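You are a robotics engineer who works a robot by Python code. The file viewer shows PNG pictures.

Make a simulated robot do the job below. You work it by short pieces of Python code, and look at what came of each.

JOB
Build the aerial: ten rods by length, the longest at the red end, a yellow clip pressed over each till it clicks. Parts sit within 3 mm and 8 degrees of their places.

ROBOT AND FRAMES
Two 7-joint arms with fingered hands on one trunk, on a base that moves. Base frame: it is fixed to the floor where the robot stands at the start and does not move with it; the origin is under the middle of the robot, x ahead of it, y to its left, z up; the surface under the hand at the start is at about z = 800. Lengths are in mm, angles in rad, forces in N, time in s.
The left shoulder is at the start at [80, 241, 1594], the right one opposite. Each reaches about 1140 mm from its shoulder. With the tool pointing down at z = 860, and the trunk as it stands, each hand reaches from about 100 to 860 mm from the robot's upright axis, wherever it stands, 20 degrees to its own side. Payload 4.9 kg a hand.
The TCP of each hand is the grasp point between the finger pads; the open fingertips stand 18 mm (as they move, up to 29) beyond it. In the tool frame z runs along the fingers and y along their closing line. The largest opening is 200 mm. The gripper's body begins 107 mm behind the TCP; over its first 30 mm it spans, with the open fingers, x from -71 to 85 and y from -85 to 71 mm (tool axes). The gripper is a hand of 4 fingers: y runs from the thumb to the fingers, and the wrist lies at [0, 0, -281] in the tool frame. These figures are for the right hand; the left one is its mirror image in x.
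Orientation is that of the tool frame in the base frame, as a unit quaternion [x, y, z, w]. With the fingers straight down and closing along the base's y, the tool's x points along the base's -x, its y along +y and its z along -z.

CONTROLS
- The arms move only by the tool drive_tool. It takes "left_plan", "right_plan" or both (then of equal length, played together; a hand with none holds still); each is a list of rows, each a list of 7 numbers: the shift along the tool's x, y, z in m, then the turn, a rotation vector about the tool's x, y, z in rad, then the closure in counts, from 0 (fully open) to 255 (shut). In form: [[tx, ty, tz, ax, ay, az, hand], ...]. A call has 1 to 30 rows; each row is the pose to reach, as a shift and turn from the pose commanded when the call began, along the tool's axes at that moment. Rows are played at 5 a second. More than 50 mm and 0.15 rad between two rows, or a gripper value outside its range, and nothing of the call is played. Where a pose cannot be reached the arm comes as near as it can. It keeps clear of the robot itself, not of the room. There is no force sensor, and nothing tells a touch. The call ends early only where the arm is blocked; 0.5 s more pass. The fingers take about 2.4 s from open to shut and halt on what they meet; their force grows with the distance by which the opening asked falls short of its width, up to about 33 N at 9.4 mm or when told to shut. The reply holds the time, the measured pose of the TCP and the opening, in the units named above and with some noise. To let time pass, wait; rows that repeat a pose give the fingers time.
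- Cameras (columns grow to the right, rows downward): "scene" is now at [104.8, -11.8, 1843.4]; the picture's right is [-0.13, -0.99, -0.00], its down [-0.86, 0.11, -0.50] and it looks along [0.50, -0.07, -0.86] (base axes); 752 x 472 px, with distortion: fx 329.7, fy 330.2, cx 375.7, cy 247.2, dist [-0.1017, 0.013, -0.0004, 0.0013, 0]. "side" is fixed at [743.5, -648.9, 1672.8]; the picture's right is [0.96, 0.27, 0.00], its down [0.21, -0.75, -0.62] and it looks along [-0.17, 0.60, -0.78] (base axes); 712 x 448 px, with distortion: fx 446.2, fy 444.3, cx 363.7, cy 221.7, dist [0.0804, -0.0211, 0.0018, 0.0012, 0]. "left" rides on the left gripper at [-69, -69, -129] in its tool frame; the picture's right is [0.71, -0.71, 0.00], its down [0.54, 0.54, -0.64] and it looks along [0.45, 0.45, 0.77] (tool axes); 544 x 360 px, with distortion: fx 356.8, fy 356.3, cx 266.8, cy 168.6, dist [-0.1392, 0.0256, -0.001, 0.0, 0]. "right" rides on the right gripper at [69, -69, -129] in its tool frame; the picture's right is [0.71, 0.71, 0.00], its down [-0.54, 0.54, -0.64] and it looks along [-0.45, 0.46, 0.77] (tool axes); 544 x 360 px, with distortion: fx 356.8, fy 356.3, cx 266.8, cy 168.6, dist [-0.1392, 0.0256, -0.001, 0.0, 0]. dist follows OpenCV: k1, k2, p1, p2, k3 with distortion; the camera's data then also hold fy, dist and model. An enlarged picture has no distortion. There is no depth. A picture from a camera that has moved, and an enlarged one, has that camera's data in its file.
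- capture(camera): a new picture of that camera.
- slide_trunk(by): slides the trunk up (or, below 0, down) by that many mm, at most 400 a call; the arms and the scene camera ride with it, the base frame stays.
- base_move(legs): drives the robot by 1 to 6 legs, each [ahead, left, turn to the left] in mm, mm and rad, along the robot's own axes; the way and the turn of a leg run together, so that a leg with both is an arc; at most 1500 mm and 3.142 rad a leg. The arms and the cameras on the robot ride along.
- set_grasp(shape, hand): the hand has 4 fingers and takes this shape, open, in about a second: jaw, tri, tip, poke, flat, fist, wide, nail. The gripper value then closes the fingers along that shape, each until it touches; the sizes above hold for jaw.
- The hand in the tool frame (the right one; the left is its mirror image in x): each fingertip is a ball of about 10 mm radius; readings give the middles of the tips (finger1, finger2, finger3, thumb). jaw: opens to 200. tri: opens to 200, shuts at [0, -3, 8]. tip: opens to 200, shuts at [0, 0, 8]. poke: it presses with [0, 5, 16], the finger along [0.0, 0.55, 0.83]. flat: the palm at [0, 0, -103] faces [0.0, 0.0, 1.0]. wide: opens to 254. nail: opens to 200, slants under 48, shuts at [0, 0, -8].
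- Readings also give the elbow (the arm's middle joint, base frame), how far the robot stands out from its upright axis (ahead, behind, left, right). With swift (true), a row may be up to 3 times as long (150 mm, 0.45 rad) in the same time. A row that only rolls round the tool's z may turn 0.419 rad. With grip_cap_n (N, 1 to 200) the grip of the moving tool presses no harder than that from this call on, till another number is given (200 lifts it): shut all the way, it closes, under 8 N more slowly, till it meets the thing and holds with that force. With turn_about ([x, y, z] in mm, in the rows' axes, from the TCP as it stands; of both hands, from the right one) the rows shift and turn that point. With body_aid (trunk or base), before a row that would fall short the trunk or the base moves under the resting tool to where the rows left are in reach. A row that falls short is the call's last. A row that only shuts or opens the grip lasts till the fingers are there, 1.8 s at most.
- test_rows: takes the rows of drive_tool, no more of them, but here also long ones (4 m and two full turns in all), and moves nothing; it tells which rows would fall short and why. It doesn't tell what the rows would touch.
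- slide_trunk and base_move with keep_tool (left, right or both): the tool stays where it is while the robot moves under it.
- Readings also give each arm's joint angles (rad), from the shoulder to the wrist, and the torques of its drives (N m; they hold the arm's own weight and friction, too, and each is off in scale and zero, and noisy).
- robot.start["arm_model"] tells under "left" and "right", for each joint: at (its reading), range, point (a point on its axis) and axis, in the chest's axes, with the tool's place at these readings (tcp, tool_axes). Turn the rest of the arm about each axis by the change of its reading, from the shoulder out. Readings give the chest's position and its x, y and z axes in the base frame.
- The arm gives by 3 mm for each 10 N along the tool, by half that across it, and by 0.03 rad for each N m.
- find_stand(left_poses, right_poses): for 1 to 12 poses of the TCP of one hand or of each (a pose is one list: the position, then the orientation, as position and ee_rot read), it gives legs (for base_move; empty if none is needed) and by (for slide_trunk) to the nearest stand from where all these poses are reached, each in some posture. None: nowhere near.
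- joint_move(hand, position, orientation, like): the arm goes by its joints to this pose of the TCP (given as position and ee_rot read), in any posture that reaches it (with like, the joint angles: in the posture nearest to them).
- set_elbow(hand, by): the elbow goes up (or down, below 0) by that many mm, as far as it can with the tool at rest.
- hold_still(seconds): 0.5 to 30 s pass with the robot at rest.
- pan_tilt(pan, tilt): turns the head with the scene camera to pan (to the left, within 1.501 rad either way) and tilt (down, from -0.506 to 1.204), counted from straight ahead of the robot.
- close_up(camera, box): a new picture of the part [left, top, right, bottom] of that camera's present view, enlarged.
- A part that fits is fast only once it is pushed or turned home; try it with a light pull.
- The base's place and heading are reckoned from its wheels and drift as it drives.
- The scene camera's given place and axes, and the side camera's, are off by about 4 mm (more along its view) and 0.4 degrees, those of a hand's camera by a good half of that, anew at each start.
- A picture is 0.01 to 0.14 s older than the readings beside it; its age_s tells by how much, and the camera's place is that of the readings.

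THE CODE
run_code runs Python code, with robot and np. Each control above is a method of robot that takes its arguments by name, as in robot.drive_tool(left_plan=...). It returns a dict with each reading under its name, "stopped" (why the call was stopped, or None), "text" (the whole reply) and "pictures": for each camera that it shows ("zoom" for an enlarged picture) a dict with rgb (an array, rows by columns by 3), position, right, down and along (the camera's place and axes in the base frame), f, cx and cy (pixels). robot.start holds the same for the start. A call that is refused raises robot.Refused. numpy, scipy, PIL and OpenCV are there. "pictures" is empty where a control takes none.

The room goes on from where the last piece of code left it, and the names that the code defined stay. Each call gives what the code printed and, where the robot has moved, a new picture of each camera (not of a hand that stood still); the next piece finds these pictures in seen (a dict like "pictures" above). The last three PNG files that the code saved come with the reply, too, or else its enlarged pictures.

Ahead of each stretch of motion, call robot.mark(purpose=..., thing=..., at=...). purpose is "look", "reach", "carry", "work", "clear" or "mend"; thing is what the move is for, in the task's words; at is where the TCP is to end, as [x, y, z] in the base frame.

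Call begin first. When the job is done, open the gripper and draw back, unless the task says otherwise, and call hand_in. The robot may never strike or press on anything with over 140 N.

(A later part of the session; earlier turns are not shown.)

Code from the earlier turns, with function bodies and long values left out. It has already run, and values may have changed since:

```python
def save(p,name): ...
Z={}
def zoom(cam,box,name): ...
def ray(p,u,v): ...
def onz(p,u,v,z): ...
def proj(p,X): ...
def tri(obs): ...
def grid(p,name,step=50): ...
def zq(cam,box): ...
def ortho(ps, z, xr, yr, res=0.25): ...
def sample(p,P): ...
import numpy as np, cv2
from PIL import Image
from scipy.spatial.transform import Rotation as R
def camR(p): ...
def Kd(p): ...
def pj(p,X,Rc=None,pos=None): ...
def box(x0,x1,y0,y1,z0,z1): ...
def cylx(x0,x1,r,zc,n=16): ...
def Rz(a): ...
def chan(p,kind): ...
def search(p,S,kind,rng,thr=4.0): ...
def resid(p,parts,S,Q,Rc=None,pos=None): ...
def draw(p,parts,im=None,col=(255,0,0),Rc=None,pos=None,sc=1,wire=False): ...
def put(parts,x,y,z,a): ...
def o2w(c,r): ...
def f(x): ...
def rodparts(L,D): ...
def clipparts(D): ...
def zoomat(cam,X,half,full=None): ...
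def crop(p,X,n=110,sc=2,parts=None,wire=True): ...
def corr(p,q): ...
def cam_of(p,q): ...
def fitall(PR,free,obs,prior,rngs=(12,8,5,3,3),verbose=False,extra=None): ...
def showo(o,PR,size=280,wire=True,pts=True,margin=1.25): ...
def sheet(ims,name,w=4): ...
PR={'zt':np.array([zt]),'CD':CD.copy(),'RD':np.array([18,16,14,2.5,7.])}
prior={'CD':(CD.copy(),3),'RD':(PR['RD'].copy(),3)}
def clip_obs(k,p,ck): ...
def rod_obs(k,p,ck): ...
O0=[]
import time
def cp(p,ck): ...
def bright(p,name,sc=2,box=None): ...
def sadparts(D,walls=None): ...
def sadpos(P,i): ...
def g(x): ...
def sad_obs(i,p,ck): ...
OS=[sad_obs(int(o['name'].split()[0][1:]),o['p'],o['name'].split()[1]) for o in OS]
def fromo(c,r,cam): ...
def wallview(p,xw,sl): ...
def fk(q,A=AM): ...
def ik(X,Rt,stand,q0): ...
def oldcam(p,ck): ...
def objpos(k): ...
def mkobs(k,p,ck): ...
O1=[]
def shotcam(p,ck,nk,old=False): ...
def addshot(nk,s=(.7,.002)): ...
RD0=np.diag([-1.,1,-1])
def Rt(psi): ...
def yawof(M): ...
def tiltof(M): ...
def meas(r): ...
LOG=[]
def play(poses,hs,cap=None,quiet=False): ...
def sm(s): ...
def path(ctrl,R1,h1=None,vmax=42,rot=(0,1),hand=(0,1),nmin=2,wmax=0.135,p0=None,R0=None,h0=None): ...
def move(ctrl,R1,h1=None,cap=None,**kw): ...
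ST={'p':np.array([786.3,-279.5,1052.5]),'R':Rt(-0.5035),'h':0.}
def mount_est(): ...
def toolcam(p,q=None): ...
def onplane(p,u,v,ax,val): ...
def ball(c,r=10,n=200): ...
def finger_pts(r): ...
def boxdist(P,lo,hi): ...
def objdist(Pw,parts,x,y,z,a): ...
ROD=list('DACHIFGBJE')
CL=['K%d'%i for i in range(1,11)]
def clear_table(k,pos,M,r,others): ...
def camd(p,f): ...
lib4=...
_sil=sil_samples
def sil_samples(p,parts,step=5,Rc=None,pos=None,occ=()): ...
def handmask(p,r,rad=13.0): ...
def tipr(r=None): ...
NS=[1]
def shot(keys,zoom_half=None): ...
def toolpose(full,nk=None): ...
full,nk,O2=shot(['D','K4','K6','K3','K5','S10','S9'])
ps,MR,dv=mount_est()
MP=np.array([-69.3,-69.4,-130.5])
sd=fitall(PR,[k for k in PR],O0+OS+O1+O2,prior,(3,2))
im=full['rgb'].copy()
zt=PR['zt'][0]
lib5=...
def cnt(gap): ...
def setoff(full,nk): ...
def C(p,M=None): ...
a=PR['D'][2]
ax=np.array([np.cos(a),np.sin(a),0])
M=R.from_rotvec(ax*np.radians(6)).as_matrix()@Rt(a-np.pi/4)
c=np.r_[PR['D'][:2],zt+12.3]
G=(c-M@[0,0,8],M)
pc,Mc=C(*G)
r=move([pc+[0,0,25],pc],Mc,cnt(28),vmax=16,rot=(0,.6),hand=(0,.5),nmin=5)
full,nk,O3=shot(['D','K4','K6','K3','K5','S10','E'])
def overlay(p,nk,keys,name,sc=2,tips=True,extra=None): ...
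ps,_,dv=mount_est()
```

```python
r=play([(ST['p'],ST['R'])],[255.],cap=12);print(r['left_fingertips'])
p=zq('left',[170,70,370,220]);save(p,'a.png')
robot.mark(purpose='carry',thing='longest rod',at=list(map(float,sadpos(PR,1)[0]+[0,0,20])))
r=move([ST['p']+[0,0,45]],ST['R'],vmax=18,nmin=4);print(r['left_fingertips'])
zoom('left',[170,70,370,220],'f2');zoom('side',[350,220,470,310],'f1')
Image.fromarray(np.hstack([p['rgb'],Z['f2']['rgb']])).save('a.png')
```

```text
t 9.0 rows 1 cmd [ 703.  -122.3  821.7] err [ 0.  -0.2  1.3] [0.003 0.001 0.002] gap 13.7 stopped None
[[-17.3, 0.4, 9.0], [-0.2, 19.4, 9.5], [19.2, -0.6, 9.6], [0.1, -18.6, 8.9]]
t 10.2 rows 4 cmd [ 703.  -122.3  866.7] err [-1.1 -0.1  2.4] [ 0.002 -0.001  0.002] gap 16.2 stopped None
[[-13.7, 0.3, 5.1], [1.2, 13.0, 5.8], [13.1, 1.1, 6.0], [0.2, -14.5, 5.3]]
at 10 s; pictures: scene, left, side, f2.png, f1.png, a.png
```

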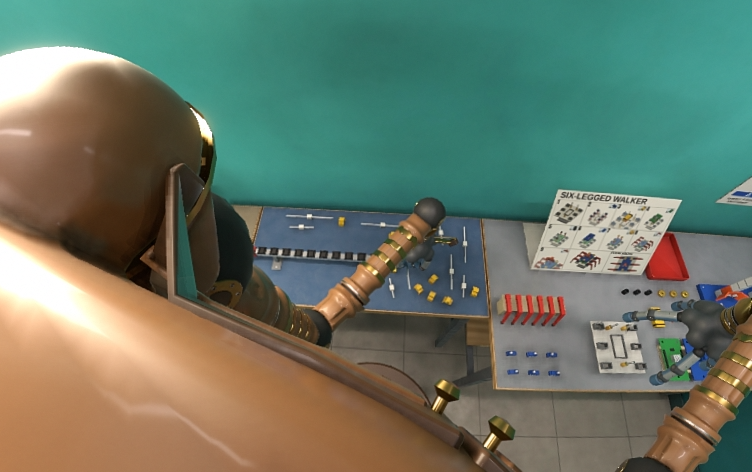

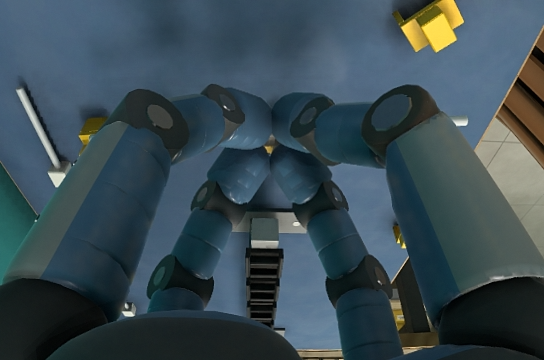

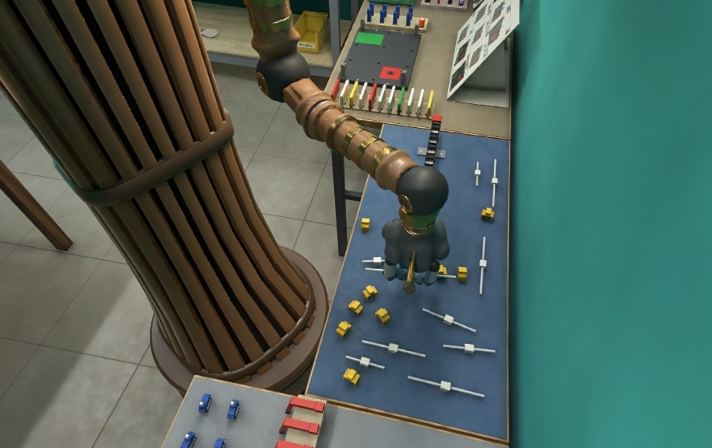

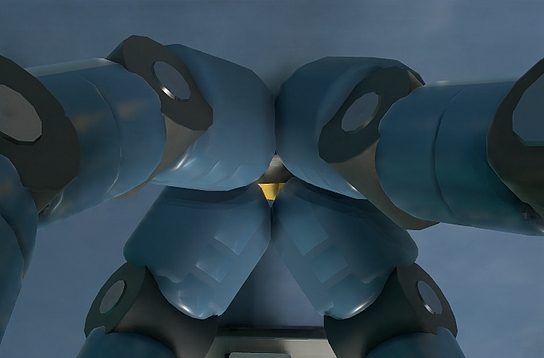

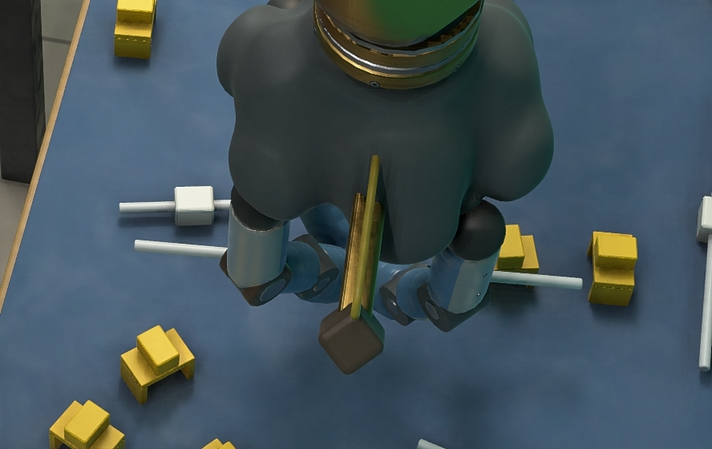

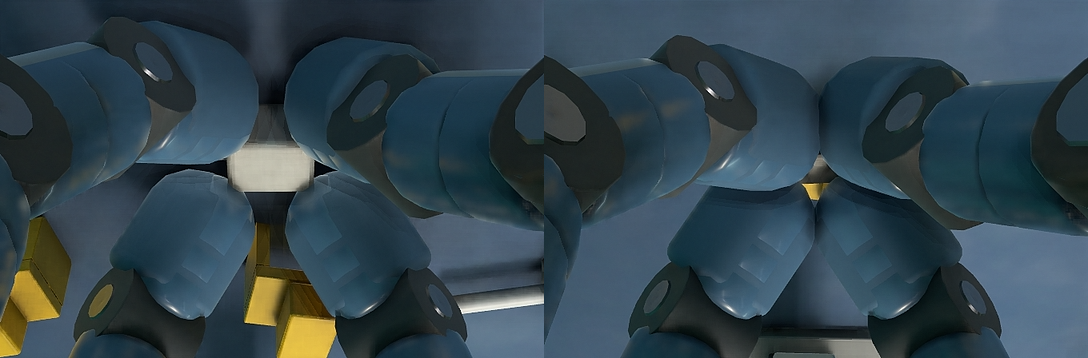

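```python
S3=dict(seen)
pz=zq('left',[225,110,315,170]);im=(255*np.clip(pz['rgb']/160.,0,1)**0.7).astype(np.uint8);Image.fromarray(cv2.resize(im,None,fx=2,fy=2,interpolation=cv2.INTER_CUBIC)).save('a.png')
zoom('scene',[370,215,470,305],'f3')
ps_=camd(Z['f1'],oldcam(Z['f1'],'c_side'))
a=PR['D'][2];nrm=np.array([-np.sin(a),np.cos(a),0]);c0=np.r_[ST['act'][0][:2]+[0,.8],0]
for u in [(135,245),(581,284)]:
    o,d=ray(ps_,*u);print(o+d*((c0-o)@nrm)/(d@nrm))
print(r['text'])
Image.fromarray((255*(S3['left']['rgb']/255.)**0.6).astype(np.uint8)).resize((1088,720),Image.BICUBIC).save('b.png')
```

```text
[ 603.936 -132.091  840.891]
[ 796.203 -113.662  862.835]
time_s: 10.2
left_position: [701.9, -122.4, 869.1]
left_ee_rot: [0.339, 0.939, 0.05, -0.021]
left_finger_gap: 16.2
left_shape: jaw
left_fingertips: [[-13.7, 0.3, 5.1], [1.2, 13.0, 5.8], [13.1, 1.1, 6.0], [0.2, -14.5, 5.3]]
left_joint angles: [-0.176, -0.005, 0.056, 1.681, -0.086, -1.74, 1.491]
left_joint torques: [-0.49, 15.16, -1.93, 12.26, -0.1, -0.16, -0.02]
left_elbow: [363.9, 92.4, 1146.3]
right_position: [466.2, -792.3, 1061.4]
right_ee_rot: [0.249, 0.968, 0.001, -0.001]
right_finger_gap: 199.8
right_shape: jaw
right_fingertips: [[109.3, 0.7, 8.2], [-0.4, 109.2, 8.3], [-109.8, 0.6, 8.2], [-0.2, -109.6, 7.4]]
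right_joint angles: [0.997, 0.517, -0.799, 1.625, 0.396, -1.97, -1.677]
right_joint torques: [-0.26, 24.61, 4.88, 12.17, 0.12, -0.02, -0.18]
right_elbow: [149.2, -550.6, 1217.8]
left joints allow a turn about the tool's z of: [4.363, -1.396]
trunk travel left (down, up): [-611.0, 229.0]
robot x, y, heading: [143.6, -56.6, -0.505]
stands out: [753.0, 300.0, 330.0, 611.0]
chest position: [150.0, -61.7, 1595.0]
chest axes: [[0.8765, -0.4813, -0.0033], [0.4813, 0.8765, 0.0012], [0.0023, -0.0027, 1.0]]
head pan, tilt: [0.621, 1.1]
at 10 s; pictures: a.png, f3.png, b.png
```

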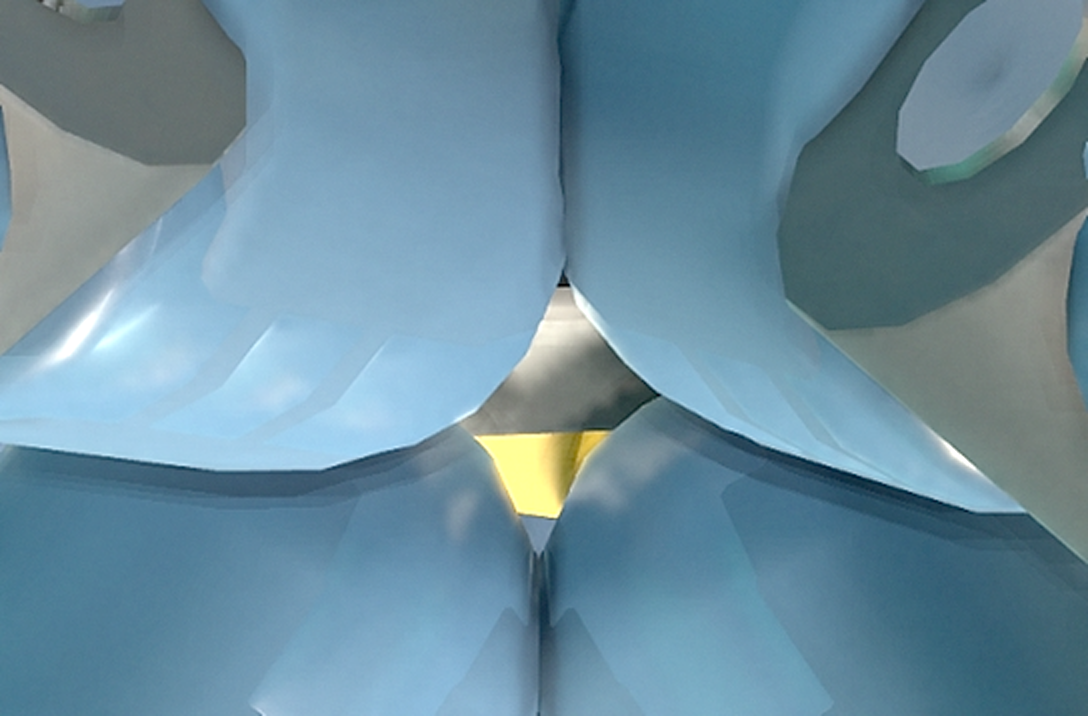

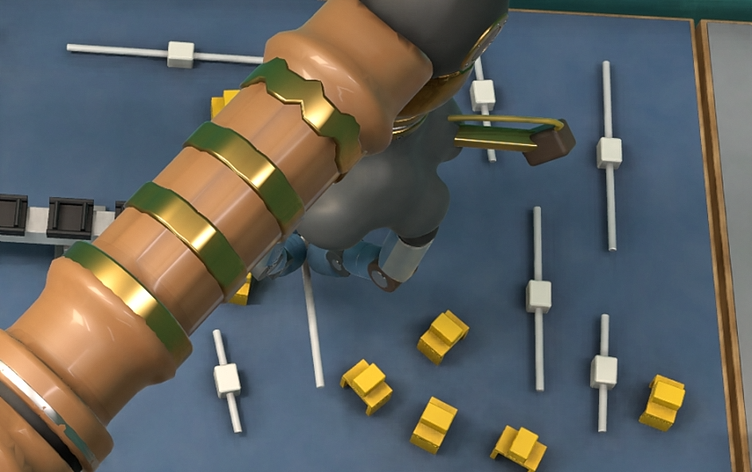

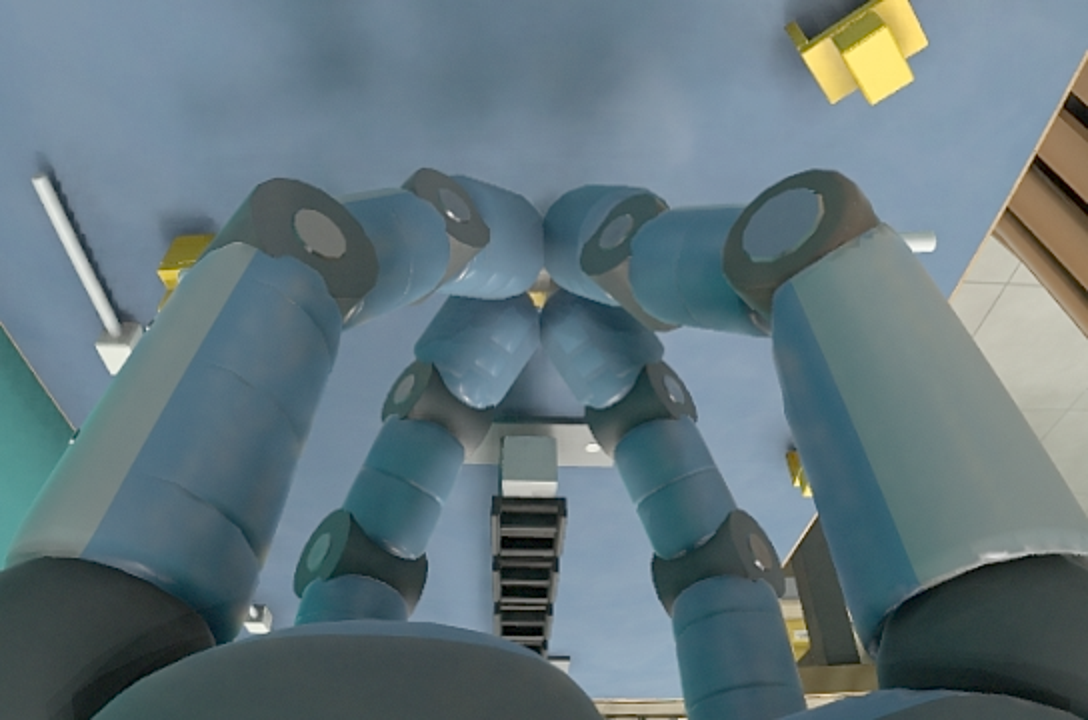

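```python
a=PR['D'][2];Mg=Rt(a-np.pi/4)
robot.mark(purpose='mend',thing='longest rod',at=[703,-131,826])
pc=ST['p']+[0.7,-7.5,-41.5]
P,H=path([ST['p']+[0,-6,-15],pc],ST['dR']@Mg,255.,vmax=14,rot=(0,.7),nmin=5)
r=play(P+[P[-1]]*2,H+[255.,cnt(32)]);print(r['left_fingertips'])
full,nk,O4=shot(['K4','K6','K3','K5','E'])
fitall(PR,[nk],O4,prior,(6,4,2));print(PR[nk]);setoff(full,nk)
zoom('left',[170,70,370,220],'f2');overlay(Z['f2'],nk,['D','K4'],'a.png');zoom('side',[350,220,470,310],'f1')
```

```text
t 12.6 rows 7 cmd [ 703.7 -129.8  825.2] err [-0.9  1.2  0.6] [ 0.004  0.003 -0.001] gap 32.8 stopped None
[[-26.1, 0.0, 8.6], [0.5, 25.6, 8.1], [25.5, 0.1, 9.4], [-0.3, -25.5, 8.5]]
[ 0.178 -0.129 -0.883 -0.     0.001 -0.001]
cmd-actual [ 1.03  0.36 -0.4 ] [-0.001 -0.001  0.003]
at 13 s; pictures: scene, left, side, f2.png, a.png, f1.png
```

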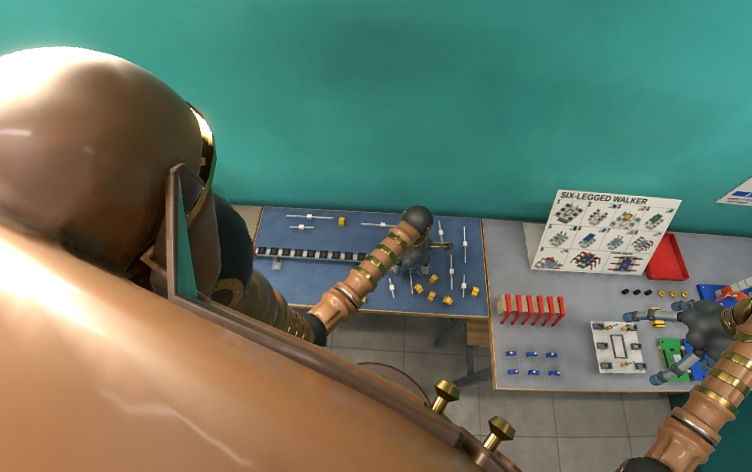

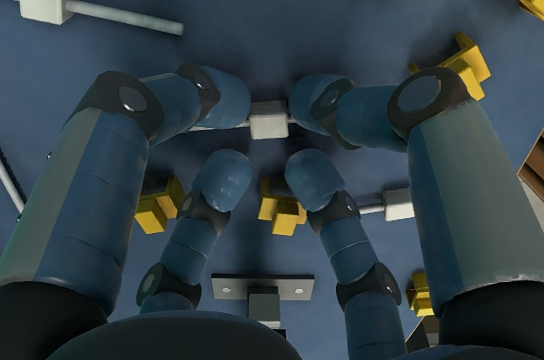

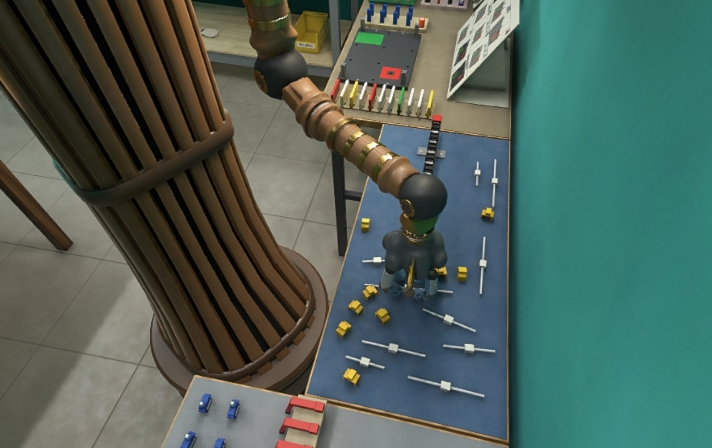

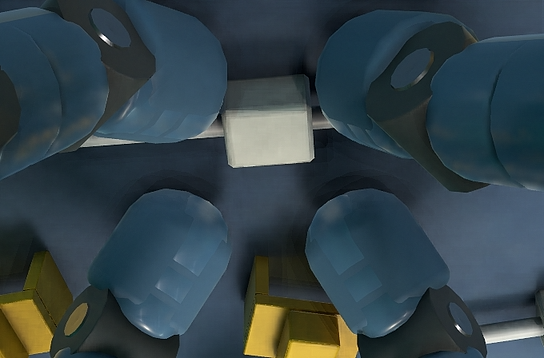

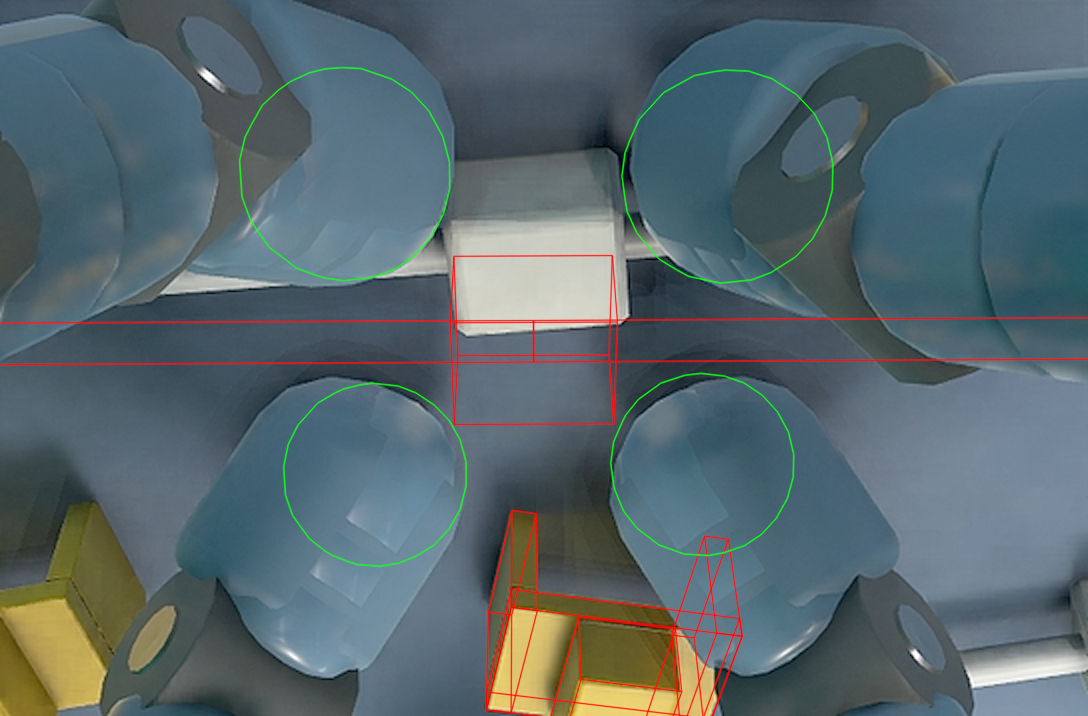

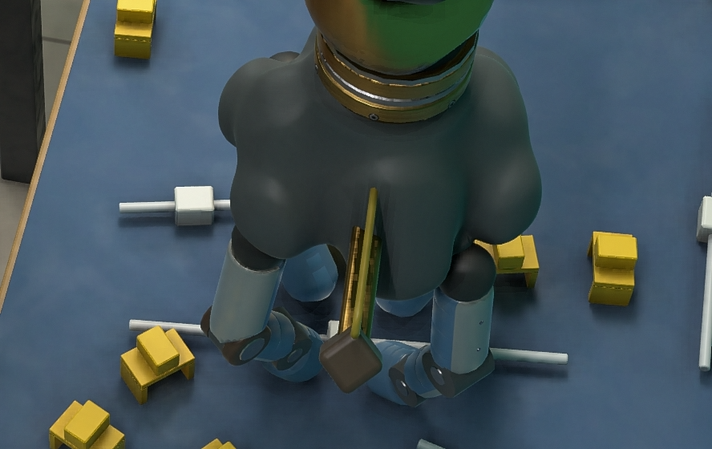

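```python
ALL=O0+OS+O1+O2+[o for o in O3 if o['name'][0]!='D']+O4
# keep the first pictures of D under another name
PR['D0']=PR['D'].copy()
for o in ALL:
    if o['name'].split()[0]=='D':
        o['parts']=lambda P:put(rodparts(P['D0'][3],P['RD']),P['D0'][0],P['D0'][1],P['zt'][0],P['D0'][2]);o['deps']=[('D0' if d=='D' else d) for d in o['deps']]
PR['D']=PR['D']+[0.3,-12.5,0.08,0];prior['D']=(PR['D'].copy(),[9,9,.3,.05])
def handobs(k,p,nk):
    handmask(p,tipr(),11.5);o=mkobs(k,p,'c_left');o['cam']=shotcam(p,'c_left',nk);o['deps']=o['deps']+[nk];o['name']=k+' '+nk[:-6];o['nk']=nk;return o
def sideobs(k,p):
    o=mkobs(k,p,'c_side');o['cam']=oldcam(p,'c_side');o['deps']=o['deps']+['T0'];return o
oD=[handobs('D',Z['f2'],nk),sideobs('D',Z['f1'])]
fitall(PR,['D'],oD,prior,(10,6,4,2));print(PR['D'])
ALL+=oD
sd=fitall(PR,[k for k in PR],ALL,prior,(3,2))
for k in ['zt','c_left','n2c_left','n3c_left','n4c_left','D','K4','K6','boom','T0']: print(k,PR[k],sd[k][:3].round(1))
setoff(full,nk);zt=PR['zt'][0]
sheet([showo(o,PR,600,margin=m) for o,m in zip(oD,(.35,1.1))],'a.png',2)
a=PR['D'][2];M=Rt(a-np.pi/4);print(clear_table('D',np.r_[PR['D'][:2],zt+10+8],M,25.5,ROD+CL))
ps,_,dv=mount_est();print(ps)
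```

```text
[ 703.049 -135.734    0.181  194.651]
zt [801.591] [1.3]
c_left [-1.7   -0.282 -1.262 -0.002 -0.001 -0.   ] [1.  1.  1.2]
n2c_left [ 0.165  0.159  0.215 -0.001  0.     0.   ] [0.5 0.5 0.4]
n3c_left [-0.706 -0.035 -0.974  0.    -0.001  0.   ] [0.5 0.5 0.4]
n4c_left [ 0.378 -0.016 -0.223 -0.     0.001 -0.001] [0.5 0.5 0.4]
D [ 703.189 -134.867    0.181  194.651] [1.1 1.1 0. ]
K4 [689.438 -82.065  -0.086] [1.1 1.1 0. ]
K6 [ 625.059 -170.774    0.806] [1.  1.1 0. ]
boom [684.031 173.598 867.544   1.631  41.915] [1.3 1.3 1.3]
T0 [ 0.097  0.637 -0.002] [0.9 1.3 0. ]
cmd-actual [ 1.3  -0.13  0.04] [-0.001 -0.001  0.003]
{}
[[ -68.5    -68.837 -131.438]
 [ -69.85   -71.42  -130.673]
 [ -69.791  -70.565 -130.426]
 [ -67.793  -70.624 -130.473]
 [ -69.272  -70.283 -129.909]]
at 13 s; pictures: a.png
```

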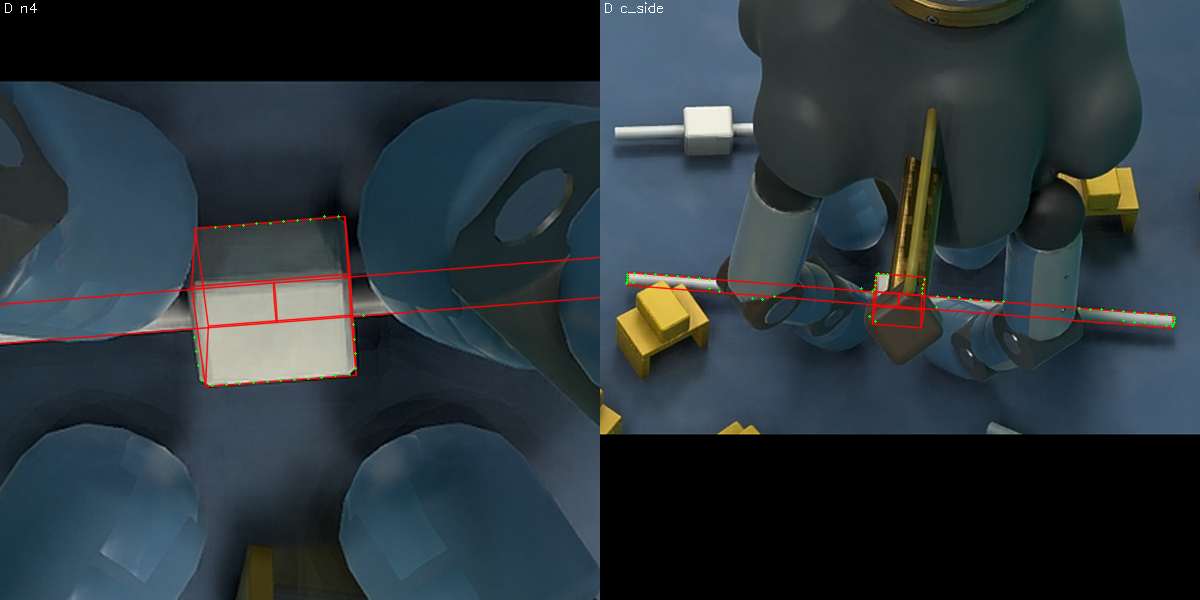

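```python
t=toolcam(Z['f2']);print(pj(t,np.array([[0,25.5,8],[25.5,0,8],[-25.5,0,8],[0,-25.5,8],[0,0,8]]))*2+.5)
robot.mark(purpose='reach',thing='longest rod',at=[703,-135,820])
G=(np.r_[PR['D'][:2],zt+10.2+8],M);pc,Mc=C(*G)
r=move([pc+[0,0,4.5],pc],Mc,vmax=4,rot=(0,.6),nmin=3);print(r['left_fingertips'])
full,nk,O5=shot(['K4','K6','K3','K5','E'])
zoom('left',[170,70,370,220],'f2');O5.append(handobs('D',Z['f2'],nk))
fitall(PR,[nk],O5,prior,(6,4,2));print(PR[nk]);setoff(full,nk);print('to goal',G[0]-ST['act'][0],R.from_matrix(G[1]@ST['act'][1].T).as_rotvec())
overlay(Z['f2'],nk,['D','K4'],'a.png')
```

```text
[[376.825 469.375]
 [707.707 469.356]
 [354.748 178.99 ]
 [734.131 179.024]
 [543.294 334.1  ]]
t 13.4 rows 3 cmd [ 704.5 -135.   819.8] err [-0.3  0.2  0.3] [ 0.003  0.005 -0.001] gap 32.8 stopped None
[[-24.7, -0.2, 8.2], [0.5, 25.6, 8.1], [25.5, 0.1, 9.4], [-0.3, -25.5, 8.5]]
[ 0.494  0.794  0.176 -0.001  0.001 -0.001]
cmd-actual [ 1.15  0.71 -0.08] [-0.002 -0.005  0.003]
to goal [-0.156  0.841 -0.113] [-0.001 -0.004  0.   ]
at 13 s; pictures: scene, left, side, f2.png, a.png
```

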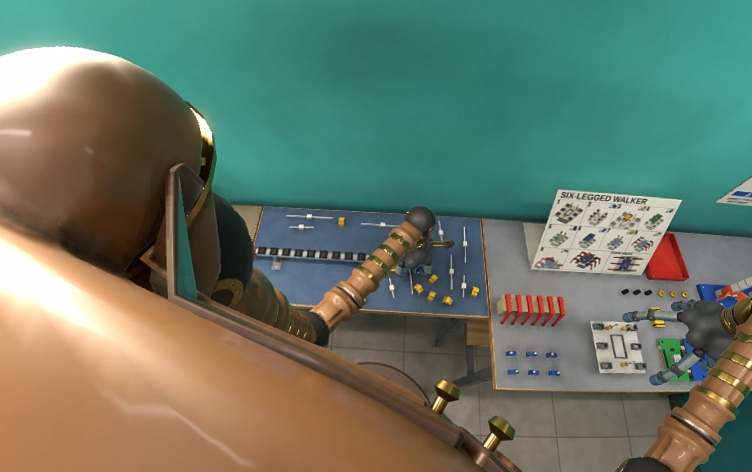

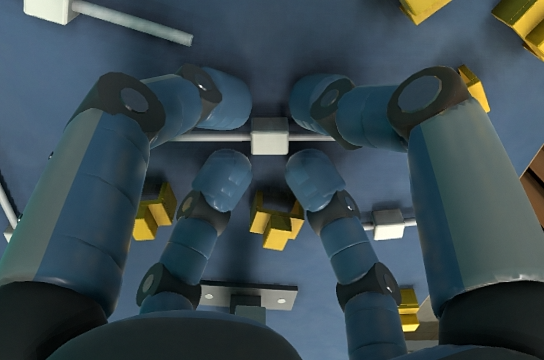

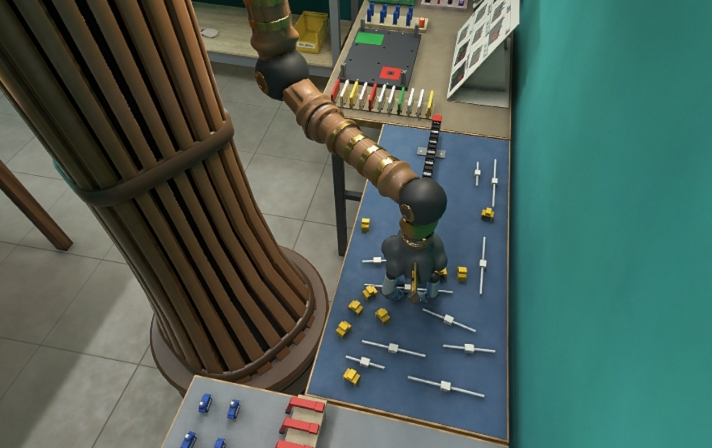

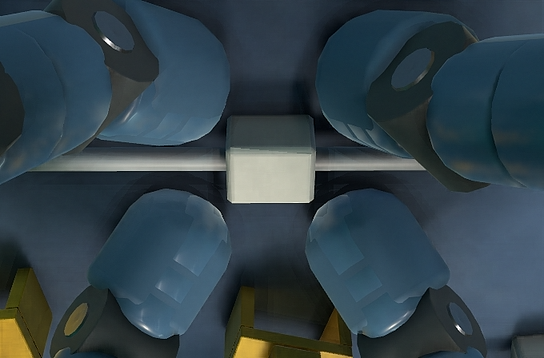

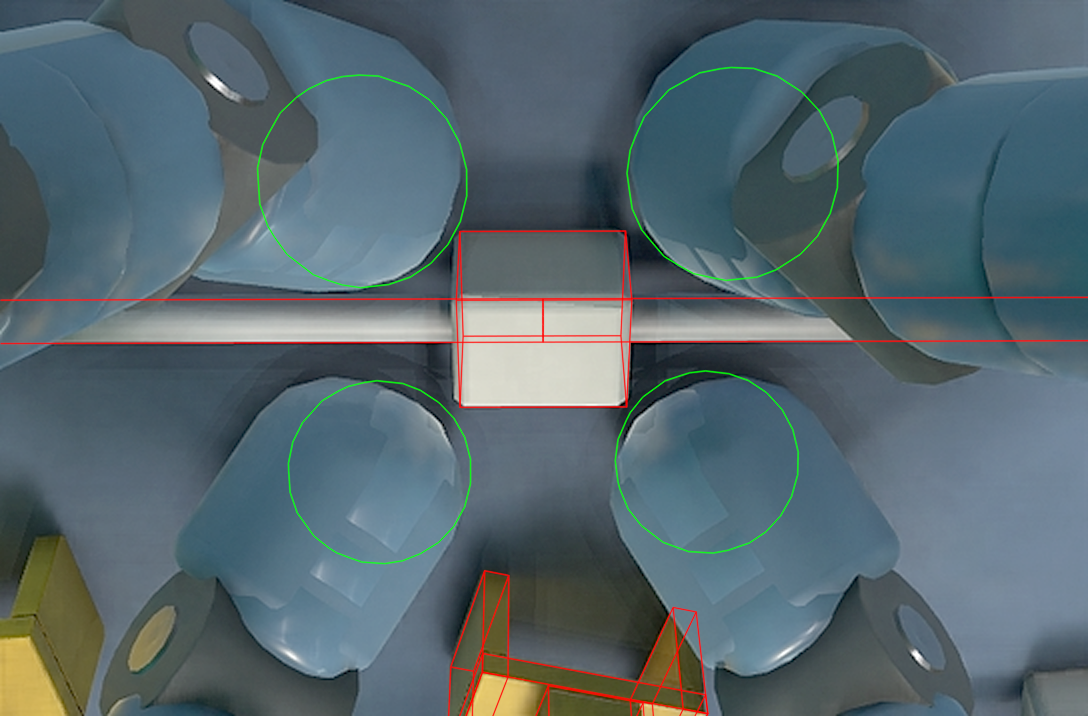

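```python
pc=ST['p']+[0,0.6,-0.2]
r=play([(pc,ST['R'])]*3,[cnt(19)]*3,cap=5);print(r['left_fingertips'])
p1=zq('left',[170,70,370,220])
robot.mark(purpose='carry',thing='longest rod',at=list(map(float,sadpos(PR,1)[0]+[0,0,20])))
r=move([ST['p']+[0,0,35]],ST['R'],vmax=14,nmin=4);print(r['left_fingertips'])
zoom('left',[170,70,370,220],'f2');zoom('side',[350,220,470,310],'f1')
Image.fromarray(np.hstack([p1['rgb'],Z['f2']['rgb']])).save('a.png')
```

```text
t 14.6 rows 3 cmd [ 704.5 -134.4  819.6] err [-0.7  1.7 -0.2] [ 0.001  0.005 -0.001] gap 21.4 stopped None
[[-18.8, -0.7, 8.0], [0.5, 17.9, 6.6], [17.5, 0.8, 8.7], [0.1, -18.8, 6.8]]
t 15.8 rows 4 cmd [ 704.5 -134.4  854.6] err [-0.5 -0.1  0.9] [ 0.     0.003 -0.001] gap 21.4 stopped None
[[-18.8, -0.7, 8.0], [0.5, 17.9, 6.6], [17.5, 0.8, 8.7], [0.1, -18.8, 6.8]]
at 16 s; pictures: scene, left, side, f2.png, f1.png, a.png
```

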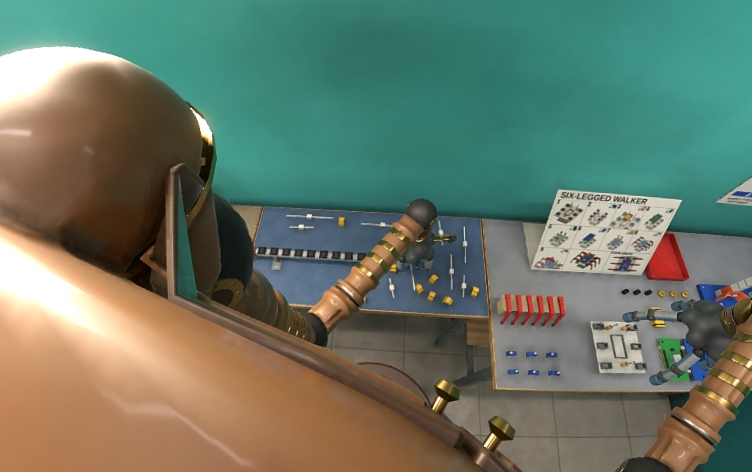

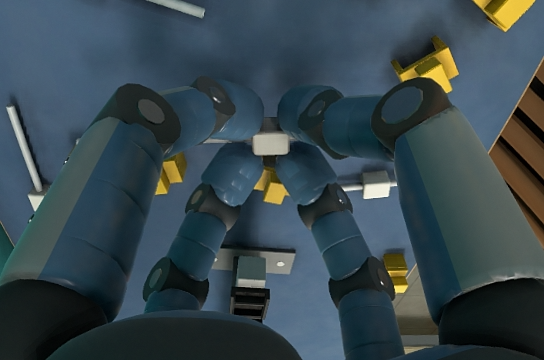

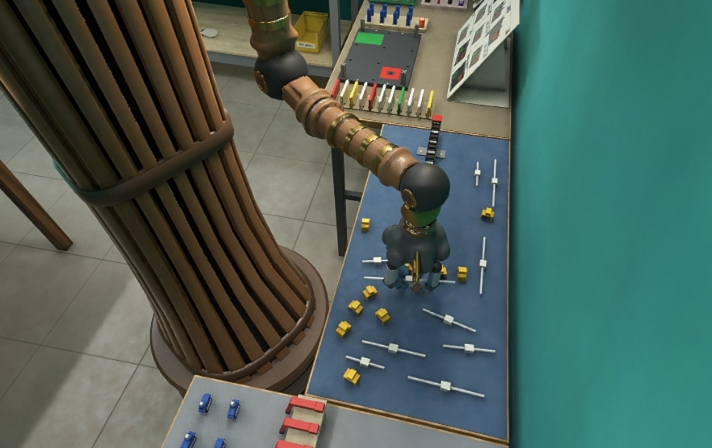

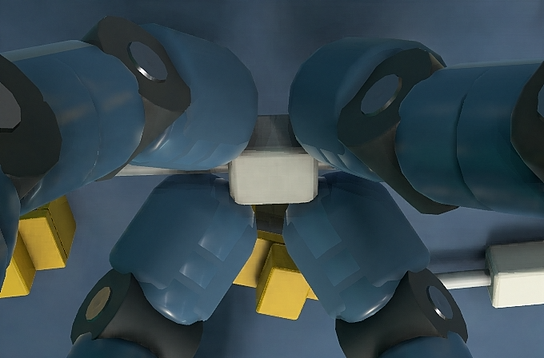

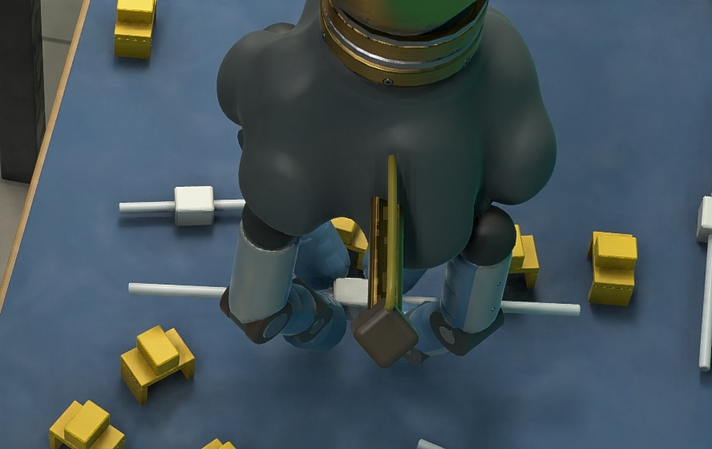

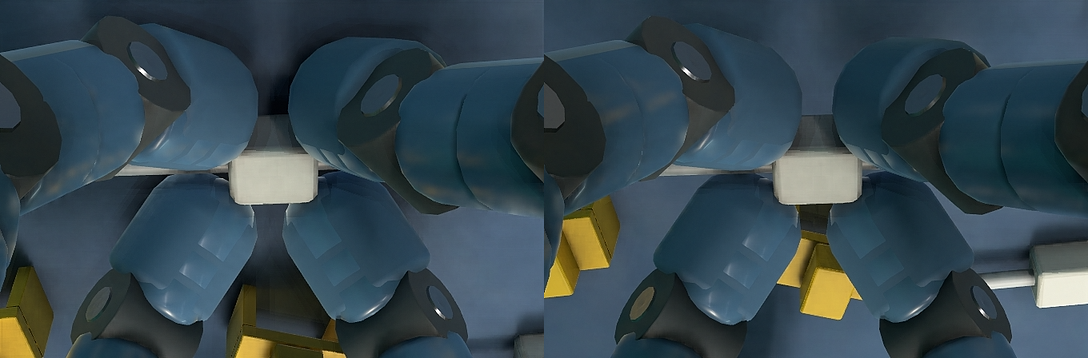

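```python
lib6=r'''
RH0=RD0.T@Rz(np.pi/4)      # rod frame in the tool frame
KH0=RD0.T@Rz(3*np.pi/4)    # clip frame in the tool frame
def heldpose(P,k):
    h=P['H'];B=KH0 if k[0]=='K' else RH0
    # h: shift of the part's base (part axes, nominal) and turn about the grip point
    Rm=B@R.from_rotvec(h[3:]).as_matrix()
    return np.array([0,0,8.])+B@h[:3]-Rm@np.array([0,0,ST['gh']]),Rm
def heldparts(P,k):
    p,Rm=heldpose(P,k);parts=clipparts(P['CD']) if k[0]=='K' else rodparts(P[k][3],P['RD'])
    return [V@Rm.T+p for V in parts]
def nearmask(p,r,rad=11.0,far=False):
    t=toolcam(p);t.pop('dist',None);m=np.zeros(p['rgb'].shape[:2],np.uint8);Rc=camR(t)
    F=finger_pts(r)
    for i,X in enumerate(F):
        if i<72 and not far: continue
        rr=rad+(1.5 if i%36>=3 else 0)+(1.5 if i%36>=8 else 0)+(1 if i%36>=20 else 0)
        B=ball(X,rr,60);Cb=(B-t['position'])@Rc.T
        if Cb[:,2].min()<8: continue
        cv2.fillConvexPoly(m,cv2.convexHull(np.clip(pj(t,B,Rc,t['position']),-9000,9000).astype(np.int32)),1)
    p['_mask']=m
def heldobs(k,p):
    nearmask(p,tipr());t=toolcam(p);Rc=camR(t);pos=t['position']
    return dict(name=k+' held',p=p,deps=['H'],kind='yellow' if k[0]=='K' else 'white',thr=2.5,step=0.8,sig=1.0,cam=lambda P:(Rc,pos),parts=lambda P:heldparts(P,k))
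def heldside(k,p,pose):
    o=dict(name=k+' side',p=p,deps=['H','dT'],kind='yellow' if k[0]=='K' else 'white',thr=5,sig=2.0,cam=oldcam(p,'c_side'),parts=lambda P:[V@pose[1].T+pose[0]+P['dT'] for V in heldparts(P,k)])
    return o
def newheld(k,gh):
    ST['gh']=gh;ST['held']=k;PR['H']=np.zeros(6);PR['dT']=np.zeros(3)
    prior['H']=(np.zeros(6),[.7,.7,.7,.04,.04,.05]);prior['dT']=(np.zeros(3),1.)
def fitheld(k,side=True,rngs=(4,3,2,1.5)):
    obs=[heldobs(k,zq('left',[205,95,335,181])),heldobs(k,zq('left',[120,40,420,238]))]
    if side: 
        X=ST['act'][0]+ST['act'][1]@[0,0,12];obs.append(heldside(k,zoomat('side',X,58),ST['act']))
    sd=fitall(PR,['H','dT'],obs,prior,rngs)
    print('held',PR['H'][:3].round(2),np.degrees(PR['H'][3:]).round(1),'sd',sd['H'][:3].round(2),np.degrees(sd['H'][3:]).round(1),'dT',PR['dT'].round(1));return obs
def tool_for(k,pos,yaw):
    """tool pose that sets the held part's base at pos, with its x axis along yaw"""
    p,Rm=heldpose(PR,k);M=Rz(yaw)@Rm.T;return np.asarray(pos,float)-M@p,M
def held_vs(k,i):
    c,a=sadpos(PR,i);p,Rm=heldpose(PR,k);X=ST['act'][0]+ST['act'][1]@p;W=ST['act'][1]@Rm
    yaw=a if k[0]=='K' else a-np.pi/2
    d=Rz(a).T@(X-c);w=np.degrees(R.from_matrix(Rz(yaw).T@W).as_rotvec())
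    print('part vs saddle: along %.2f across %.2f up %.2f'%tuple(d),'rot',w.round(1));return d,w
'''
open('lib6.py','w').write(lib6);exec(lib6)
full,nk,O6=shot(['K4','K6','K3','K5','E','S10']);fitall(PR,[nk],O6,prior,(6,4,2));print(PR[nk]);setoff(full,nk)
newheld('D',10.2);oh=fitheld('D')
sheet([showo(o,PR,450,margin=m) for o,m in zip(oh,(.17,.5,1.1))],'a.png',3)
```

```text
[-0.479  0.026 -0.739 -0.001 -0.001 -0.   ]
cmd-actual [ 1.26  0.38 -0.8 ] [ 0.    -0.002  0.004]
held [-0.12  0.49  0.35] [ 0.5 -0.6  1.2] sd [0.24 0.44 0.56] [2.2 1.8 1.1] dT [0.  0.1 0.1]
at 16 s; pictures: a.png
```

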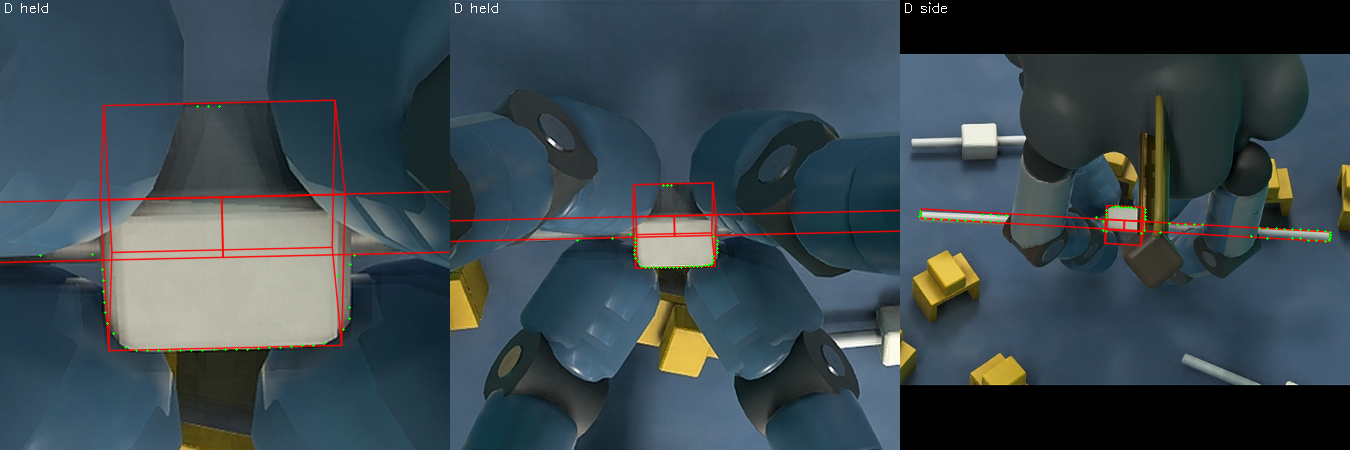

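```python
lib7=r'''
_OD=np.array([[1,0,0],[0,1,0],[0,0,1],[1,1,0],[1,0,1],[0,1,1],[1,1,1]],float);_OD/=np.linalg.norm(_OD,axis=1)[:,None]
_SG=np.array([[a,b,c] for a in(-1,1) for b in(-1,1) for c in(-1,1)],float)
def rbox(x0,x1,y0,y1,z0,z1,r):
    c=np.array([x0+x1,y0+y1,z0+z1])/2;h=np.array([x1-x0,y1-y0,z1-z0])/2-r
    return (c+_SG[:,None,:]*(h+r*_OD)[None]).reshape(-1,3)
def rodparts(L,D): 
    hl,hw,hh,rr,zc=D[:5];r=D[5] if len(D)>5 else .01
    return [rbox(-hl/2,hl/2,-hw/2,hw/2,0,hh,r),cylx(-L/2,0,rr,zc),cylx(0,L/2,rr,zc)]
def clipparts(D):
    pl,pw,ph,pt,lt,tl,tw,th=D[:8];r,r2=D[8:10] if len(D)>8 else (.01,.01)
    return [rbox(-pl/2,pl/2,-pw/2,pw/2,ph-pt,ph,r),rbox(-pl/2,-pl/2+lt,-pw/2,pw/2,0,ph-1,r),rbox(pl/2-lt,pl/2,-pw/2,pw/2,0,ph-1,r),rbox(-tl/2,tl/2,-tw/2,tw/2,ph-1.5,ph+th,r2)]
_sil0=_sil
def _sil(p,parts,step=5,Rc=None,pos=None,occ=()):
    S=_sil0(p,parts,step,Rc,pos,occ)
    if len(S)==0: return S
    # leave out the very short edges of rounded corners
    L=np.array([np.linalg.norm(parts[int(s[0])][int(s[1])]-parts[int(s[0])][int(s[2])]) for s in S])
    keep=(L>1.3)|np.array([len(parts[int(s[0])])==32 for s in S])
    return S[keep]
'''
open('lib7.py','w').write(lib7);exec(lib7)
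PR['RD']=np.array([18,14,13,2.3,6.5,1.2]);prior['RD']=(PR['RD'].copy(),[1,1,1,1,.3,1])
PR['CD']=np.array([28,18,17,3,3,12,18,10,.5,1.]);prior['CD']=(PR['CD'].copy(),[1]*8+[.5,.5])
ALL+=O5+O6
t=time.time();free=[k for k in PR if k not in('H','dT')]
sd=fitall(PR,free,ALL,prior,(3,2));print(time.time()-t)
for k in ['zt','c_left','RD','CD','boom','T0']: print(k,PR[k],sd[k][:3].round(1))
zt=PR['zt'][0];setoff(full,nk)
newheld('D',10.2);oh=fitheld('D',rngs=(6,4,2,1.5))
sheet([showo(o,PR,450,margin=m) for o,m in zip(oh,(.17,.5,1.1))],'a.png',3)
c,a=sadpos(PR,1);G=tool_for('D',c+[0,0,14],a-np.pi/2);pc,Mc=C(*G)
P,H=path([ST['p']+[0,0,75],ST['p']+[0,120,90],pc+[0,-100,50],pc+[0,0,35],pc],Mc,rot=(.1,.8))
print(np.array([p for p,_ in P]).round(0))
```

```text
6.240391969680786
zt [801.29] [1.3]
c_left [-1.87  -0.289 -1.476 -0.002 -0.001 -0.   ] [1.  1.  1.2]
RD [17.797 13.87  13.201  2.278  6.799  0.964] [0.2 0.2 0.2]
CD [27.653 17.84  17.332  3.179  3.117 11.882 17.783 10.13   0.098  0.953] [0.1 0.1 0.2]
boom [684.176 173.447 867.432   1.631  41.925] [1.3 1.3 1.3]
T0 [ 0.093  0.248 -0.002] [0.9 1.4 0. ]
cmd-actual [ 1.26  0.43 -0.57] [ 0.001 -0.002  0.004]
held [-0.16  0.37  0.29] [ 0.3 -0.7  1.2] sd [0.21 0.44 0.55] [2.2 1.8 1.1] dT [0.1 0.  0. ]
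[[ 704. -134.  865.]
 [ 704. -131.  882.]
 [ 704. -122.  903.]
 [ 704. -101.  921.]
 [ 703.  -72.  933.]
 [ 702.  -38.  938.]
 [ 700.   -0.  941.]
 [ 697.   39.  943.]
 [ 693.   79.  945.]
 [ 690.  120.  946.]
 [ 686.  160.  946.]
 [ 683.  199.  946.]
 [ 680.  237.  944.]
 [ 677.  272.  943.]
 [ 676.  303.  939.]
 [ 675.  330.  933.]
 [ 675.  350.  923.]
 [ 674.  360.  909.]
 [ 674.  362.  899.]]
at 16 s; pictures: a.png
```

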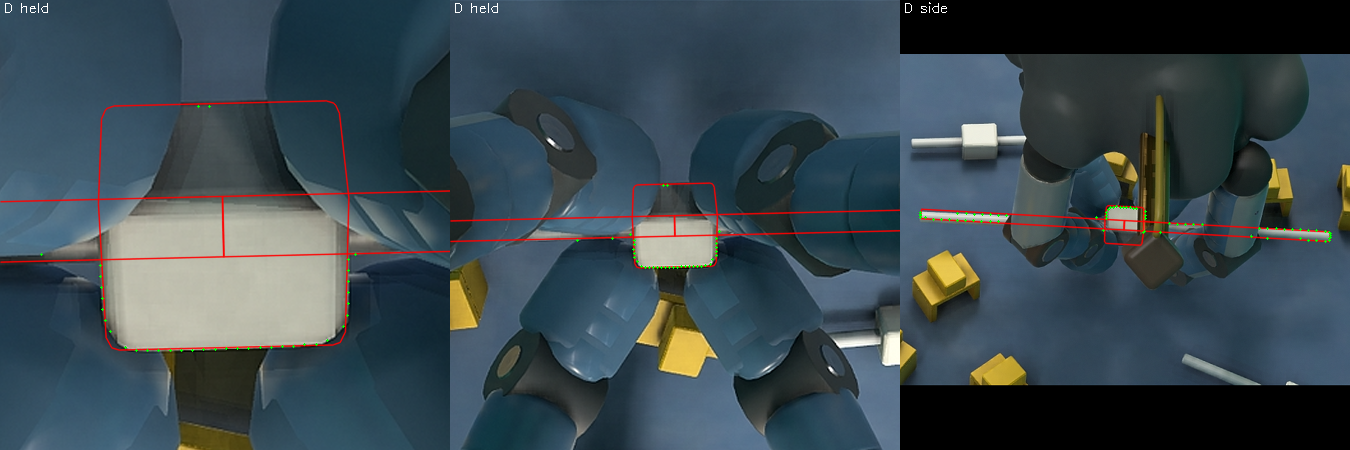

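```python
r=play(P,H);print(r['left_fingertips'])
full,nk,O7=shot(['S1','S2','S3','A','B'])
fitall(PR,[nk],O7,dict(prior,**{nk:(np.zeros(6),[2]*3+[.002]*3)}),(8,5,3,2),True);print(PR[nk]);setoff(full,nk)
oh=fitheld('D');held_vs('D',1)
sheet([showo(o,PR,330,margin=1.3) for o in O7]+[showo(o,PR,330,margin=m) for o,m in zip(oh,(.17,.5,1.1))],'a.png',4)
```

```text
t 20.2 rows 19 cmd [674.4 361.9 898.8] err [ 0.4 -0.1  2. ] [0.008 0.006 0.005] gap 21.5 stopped None
[[-18.8, -0.7, 8.0], [0.5, 17.9, 6.6], [18.2, -0.5, 6.9], [0.1, -18.8, 6.8]]
S1 n7 23 20 med 0.07; S2 n7 102 97 med 0.07; 
[-1.024 -1.607 -0.821  0.    -0.    -0.   ]
cmd-actual [-0.3   1.45 -1.94] [-0.006 -0.004 -0.003]
held [-0.25  0.25  0.21] [-0.  -0.4  1.1] sd [0.25 0.43 0.55] [2.2 1.4 1.8] dT [-0.2  0.1  0.2]
part vs saddle: along -1.17 across -1.30 up 15.30 rot [0.1 0.4 0.3]
at 20 s; pictures: scene, left, side, a.png
```

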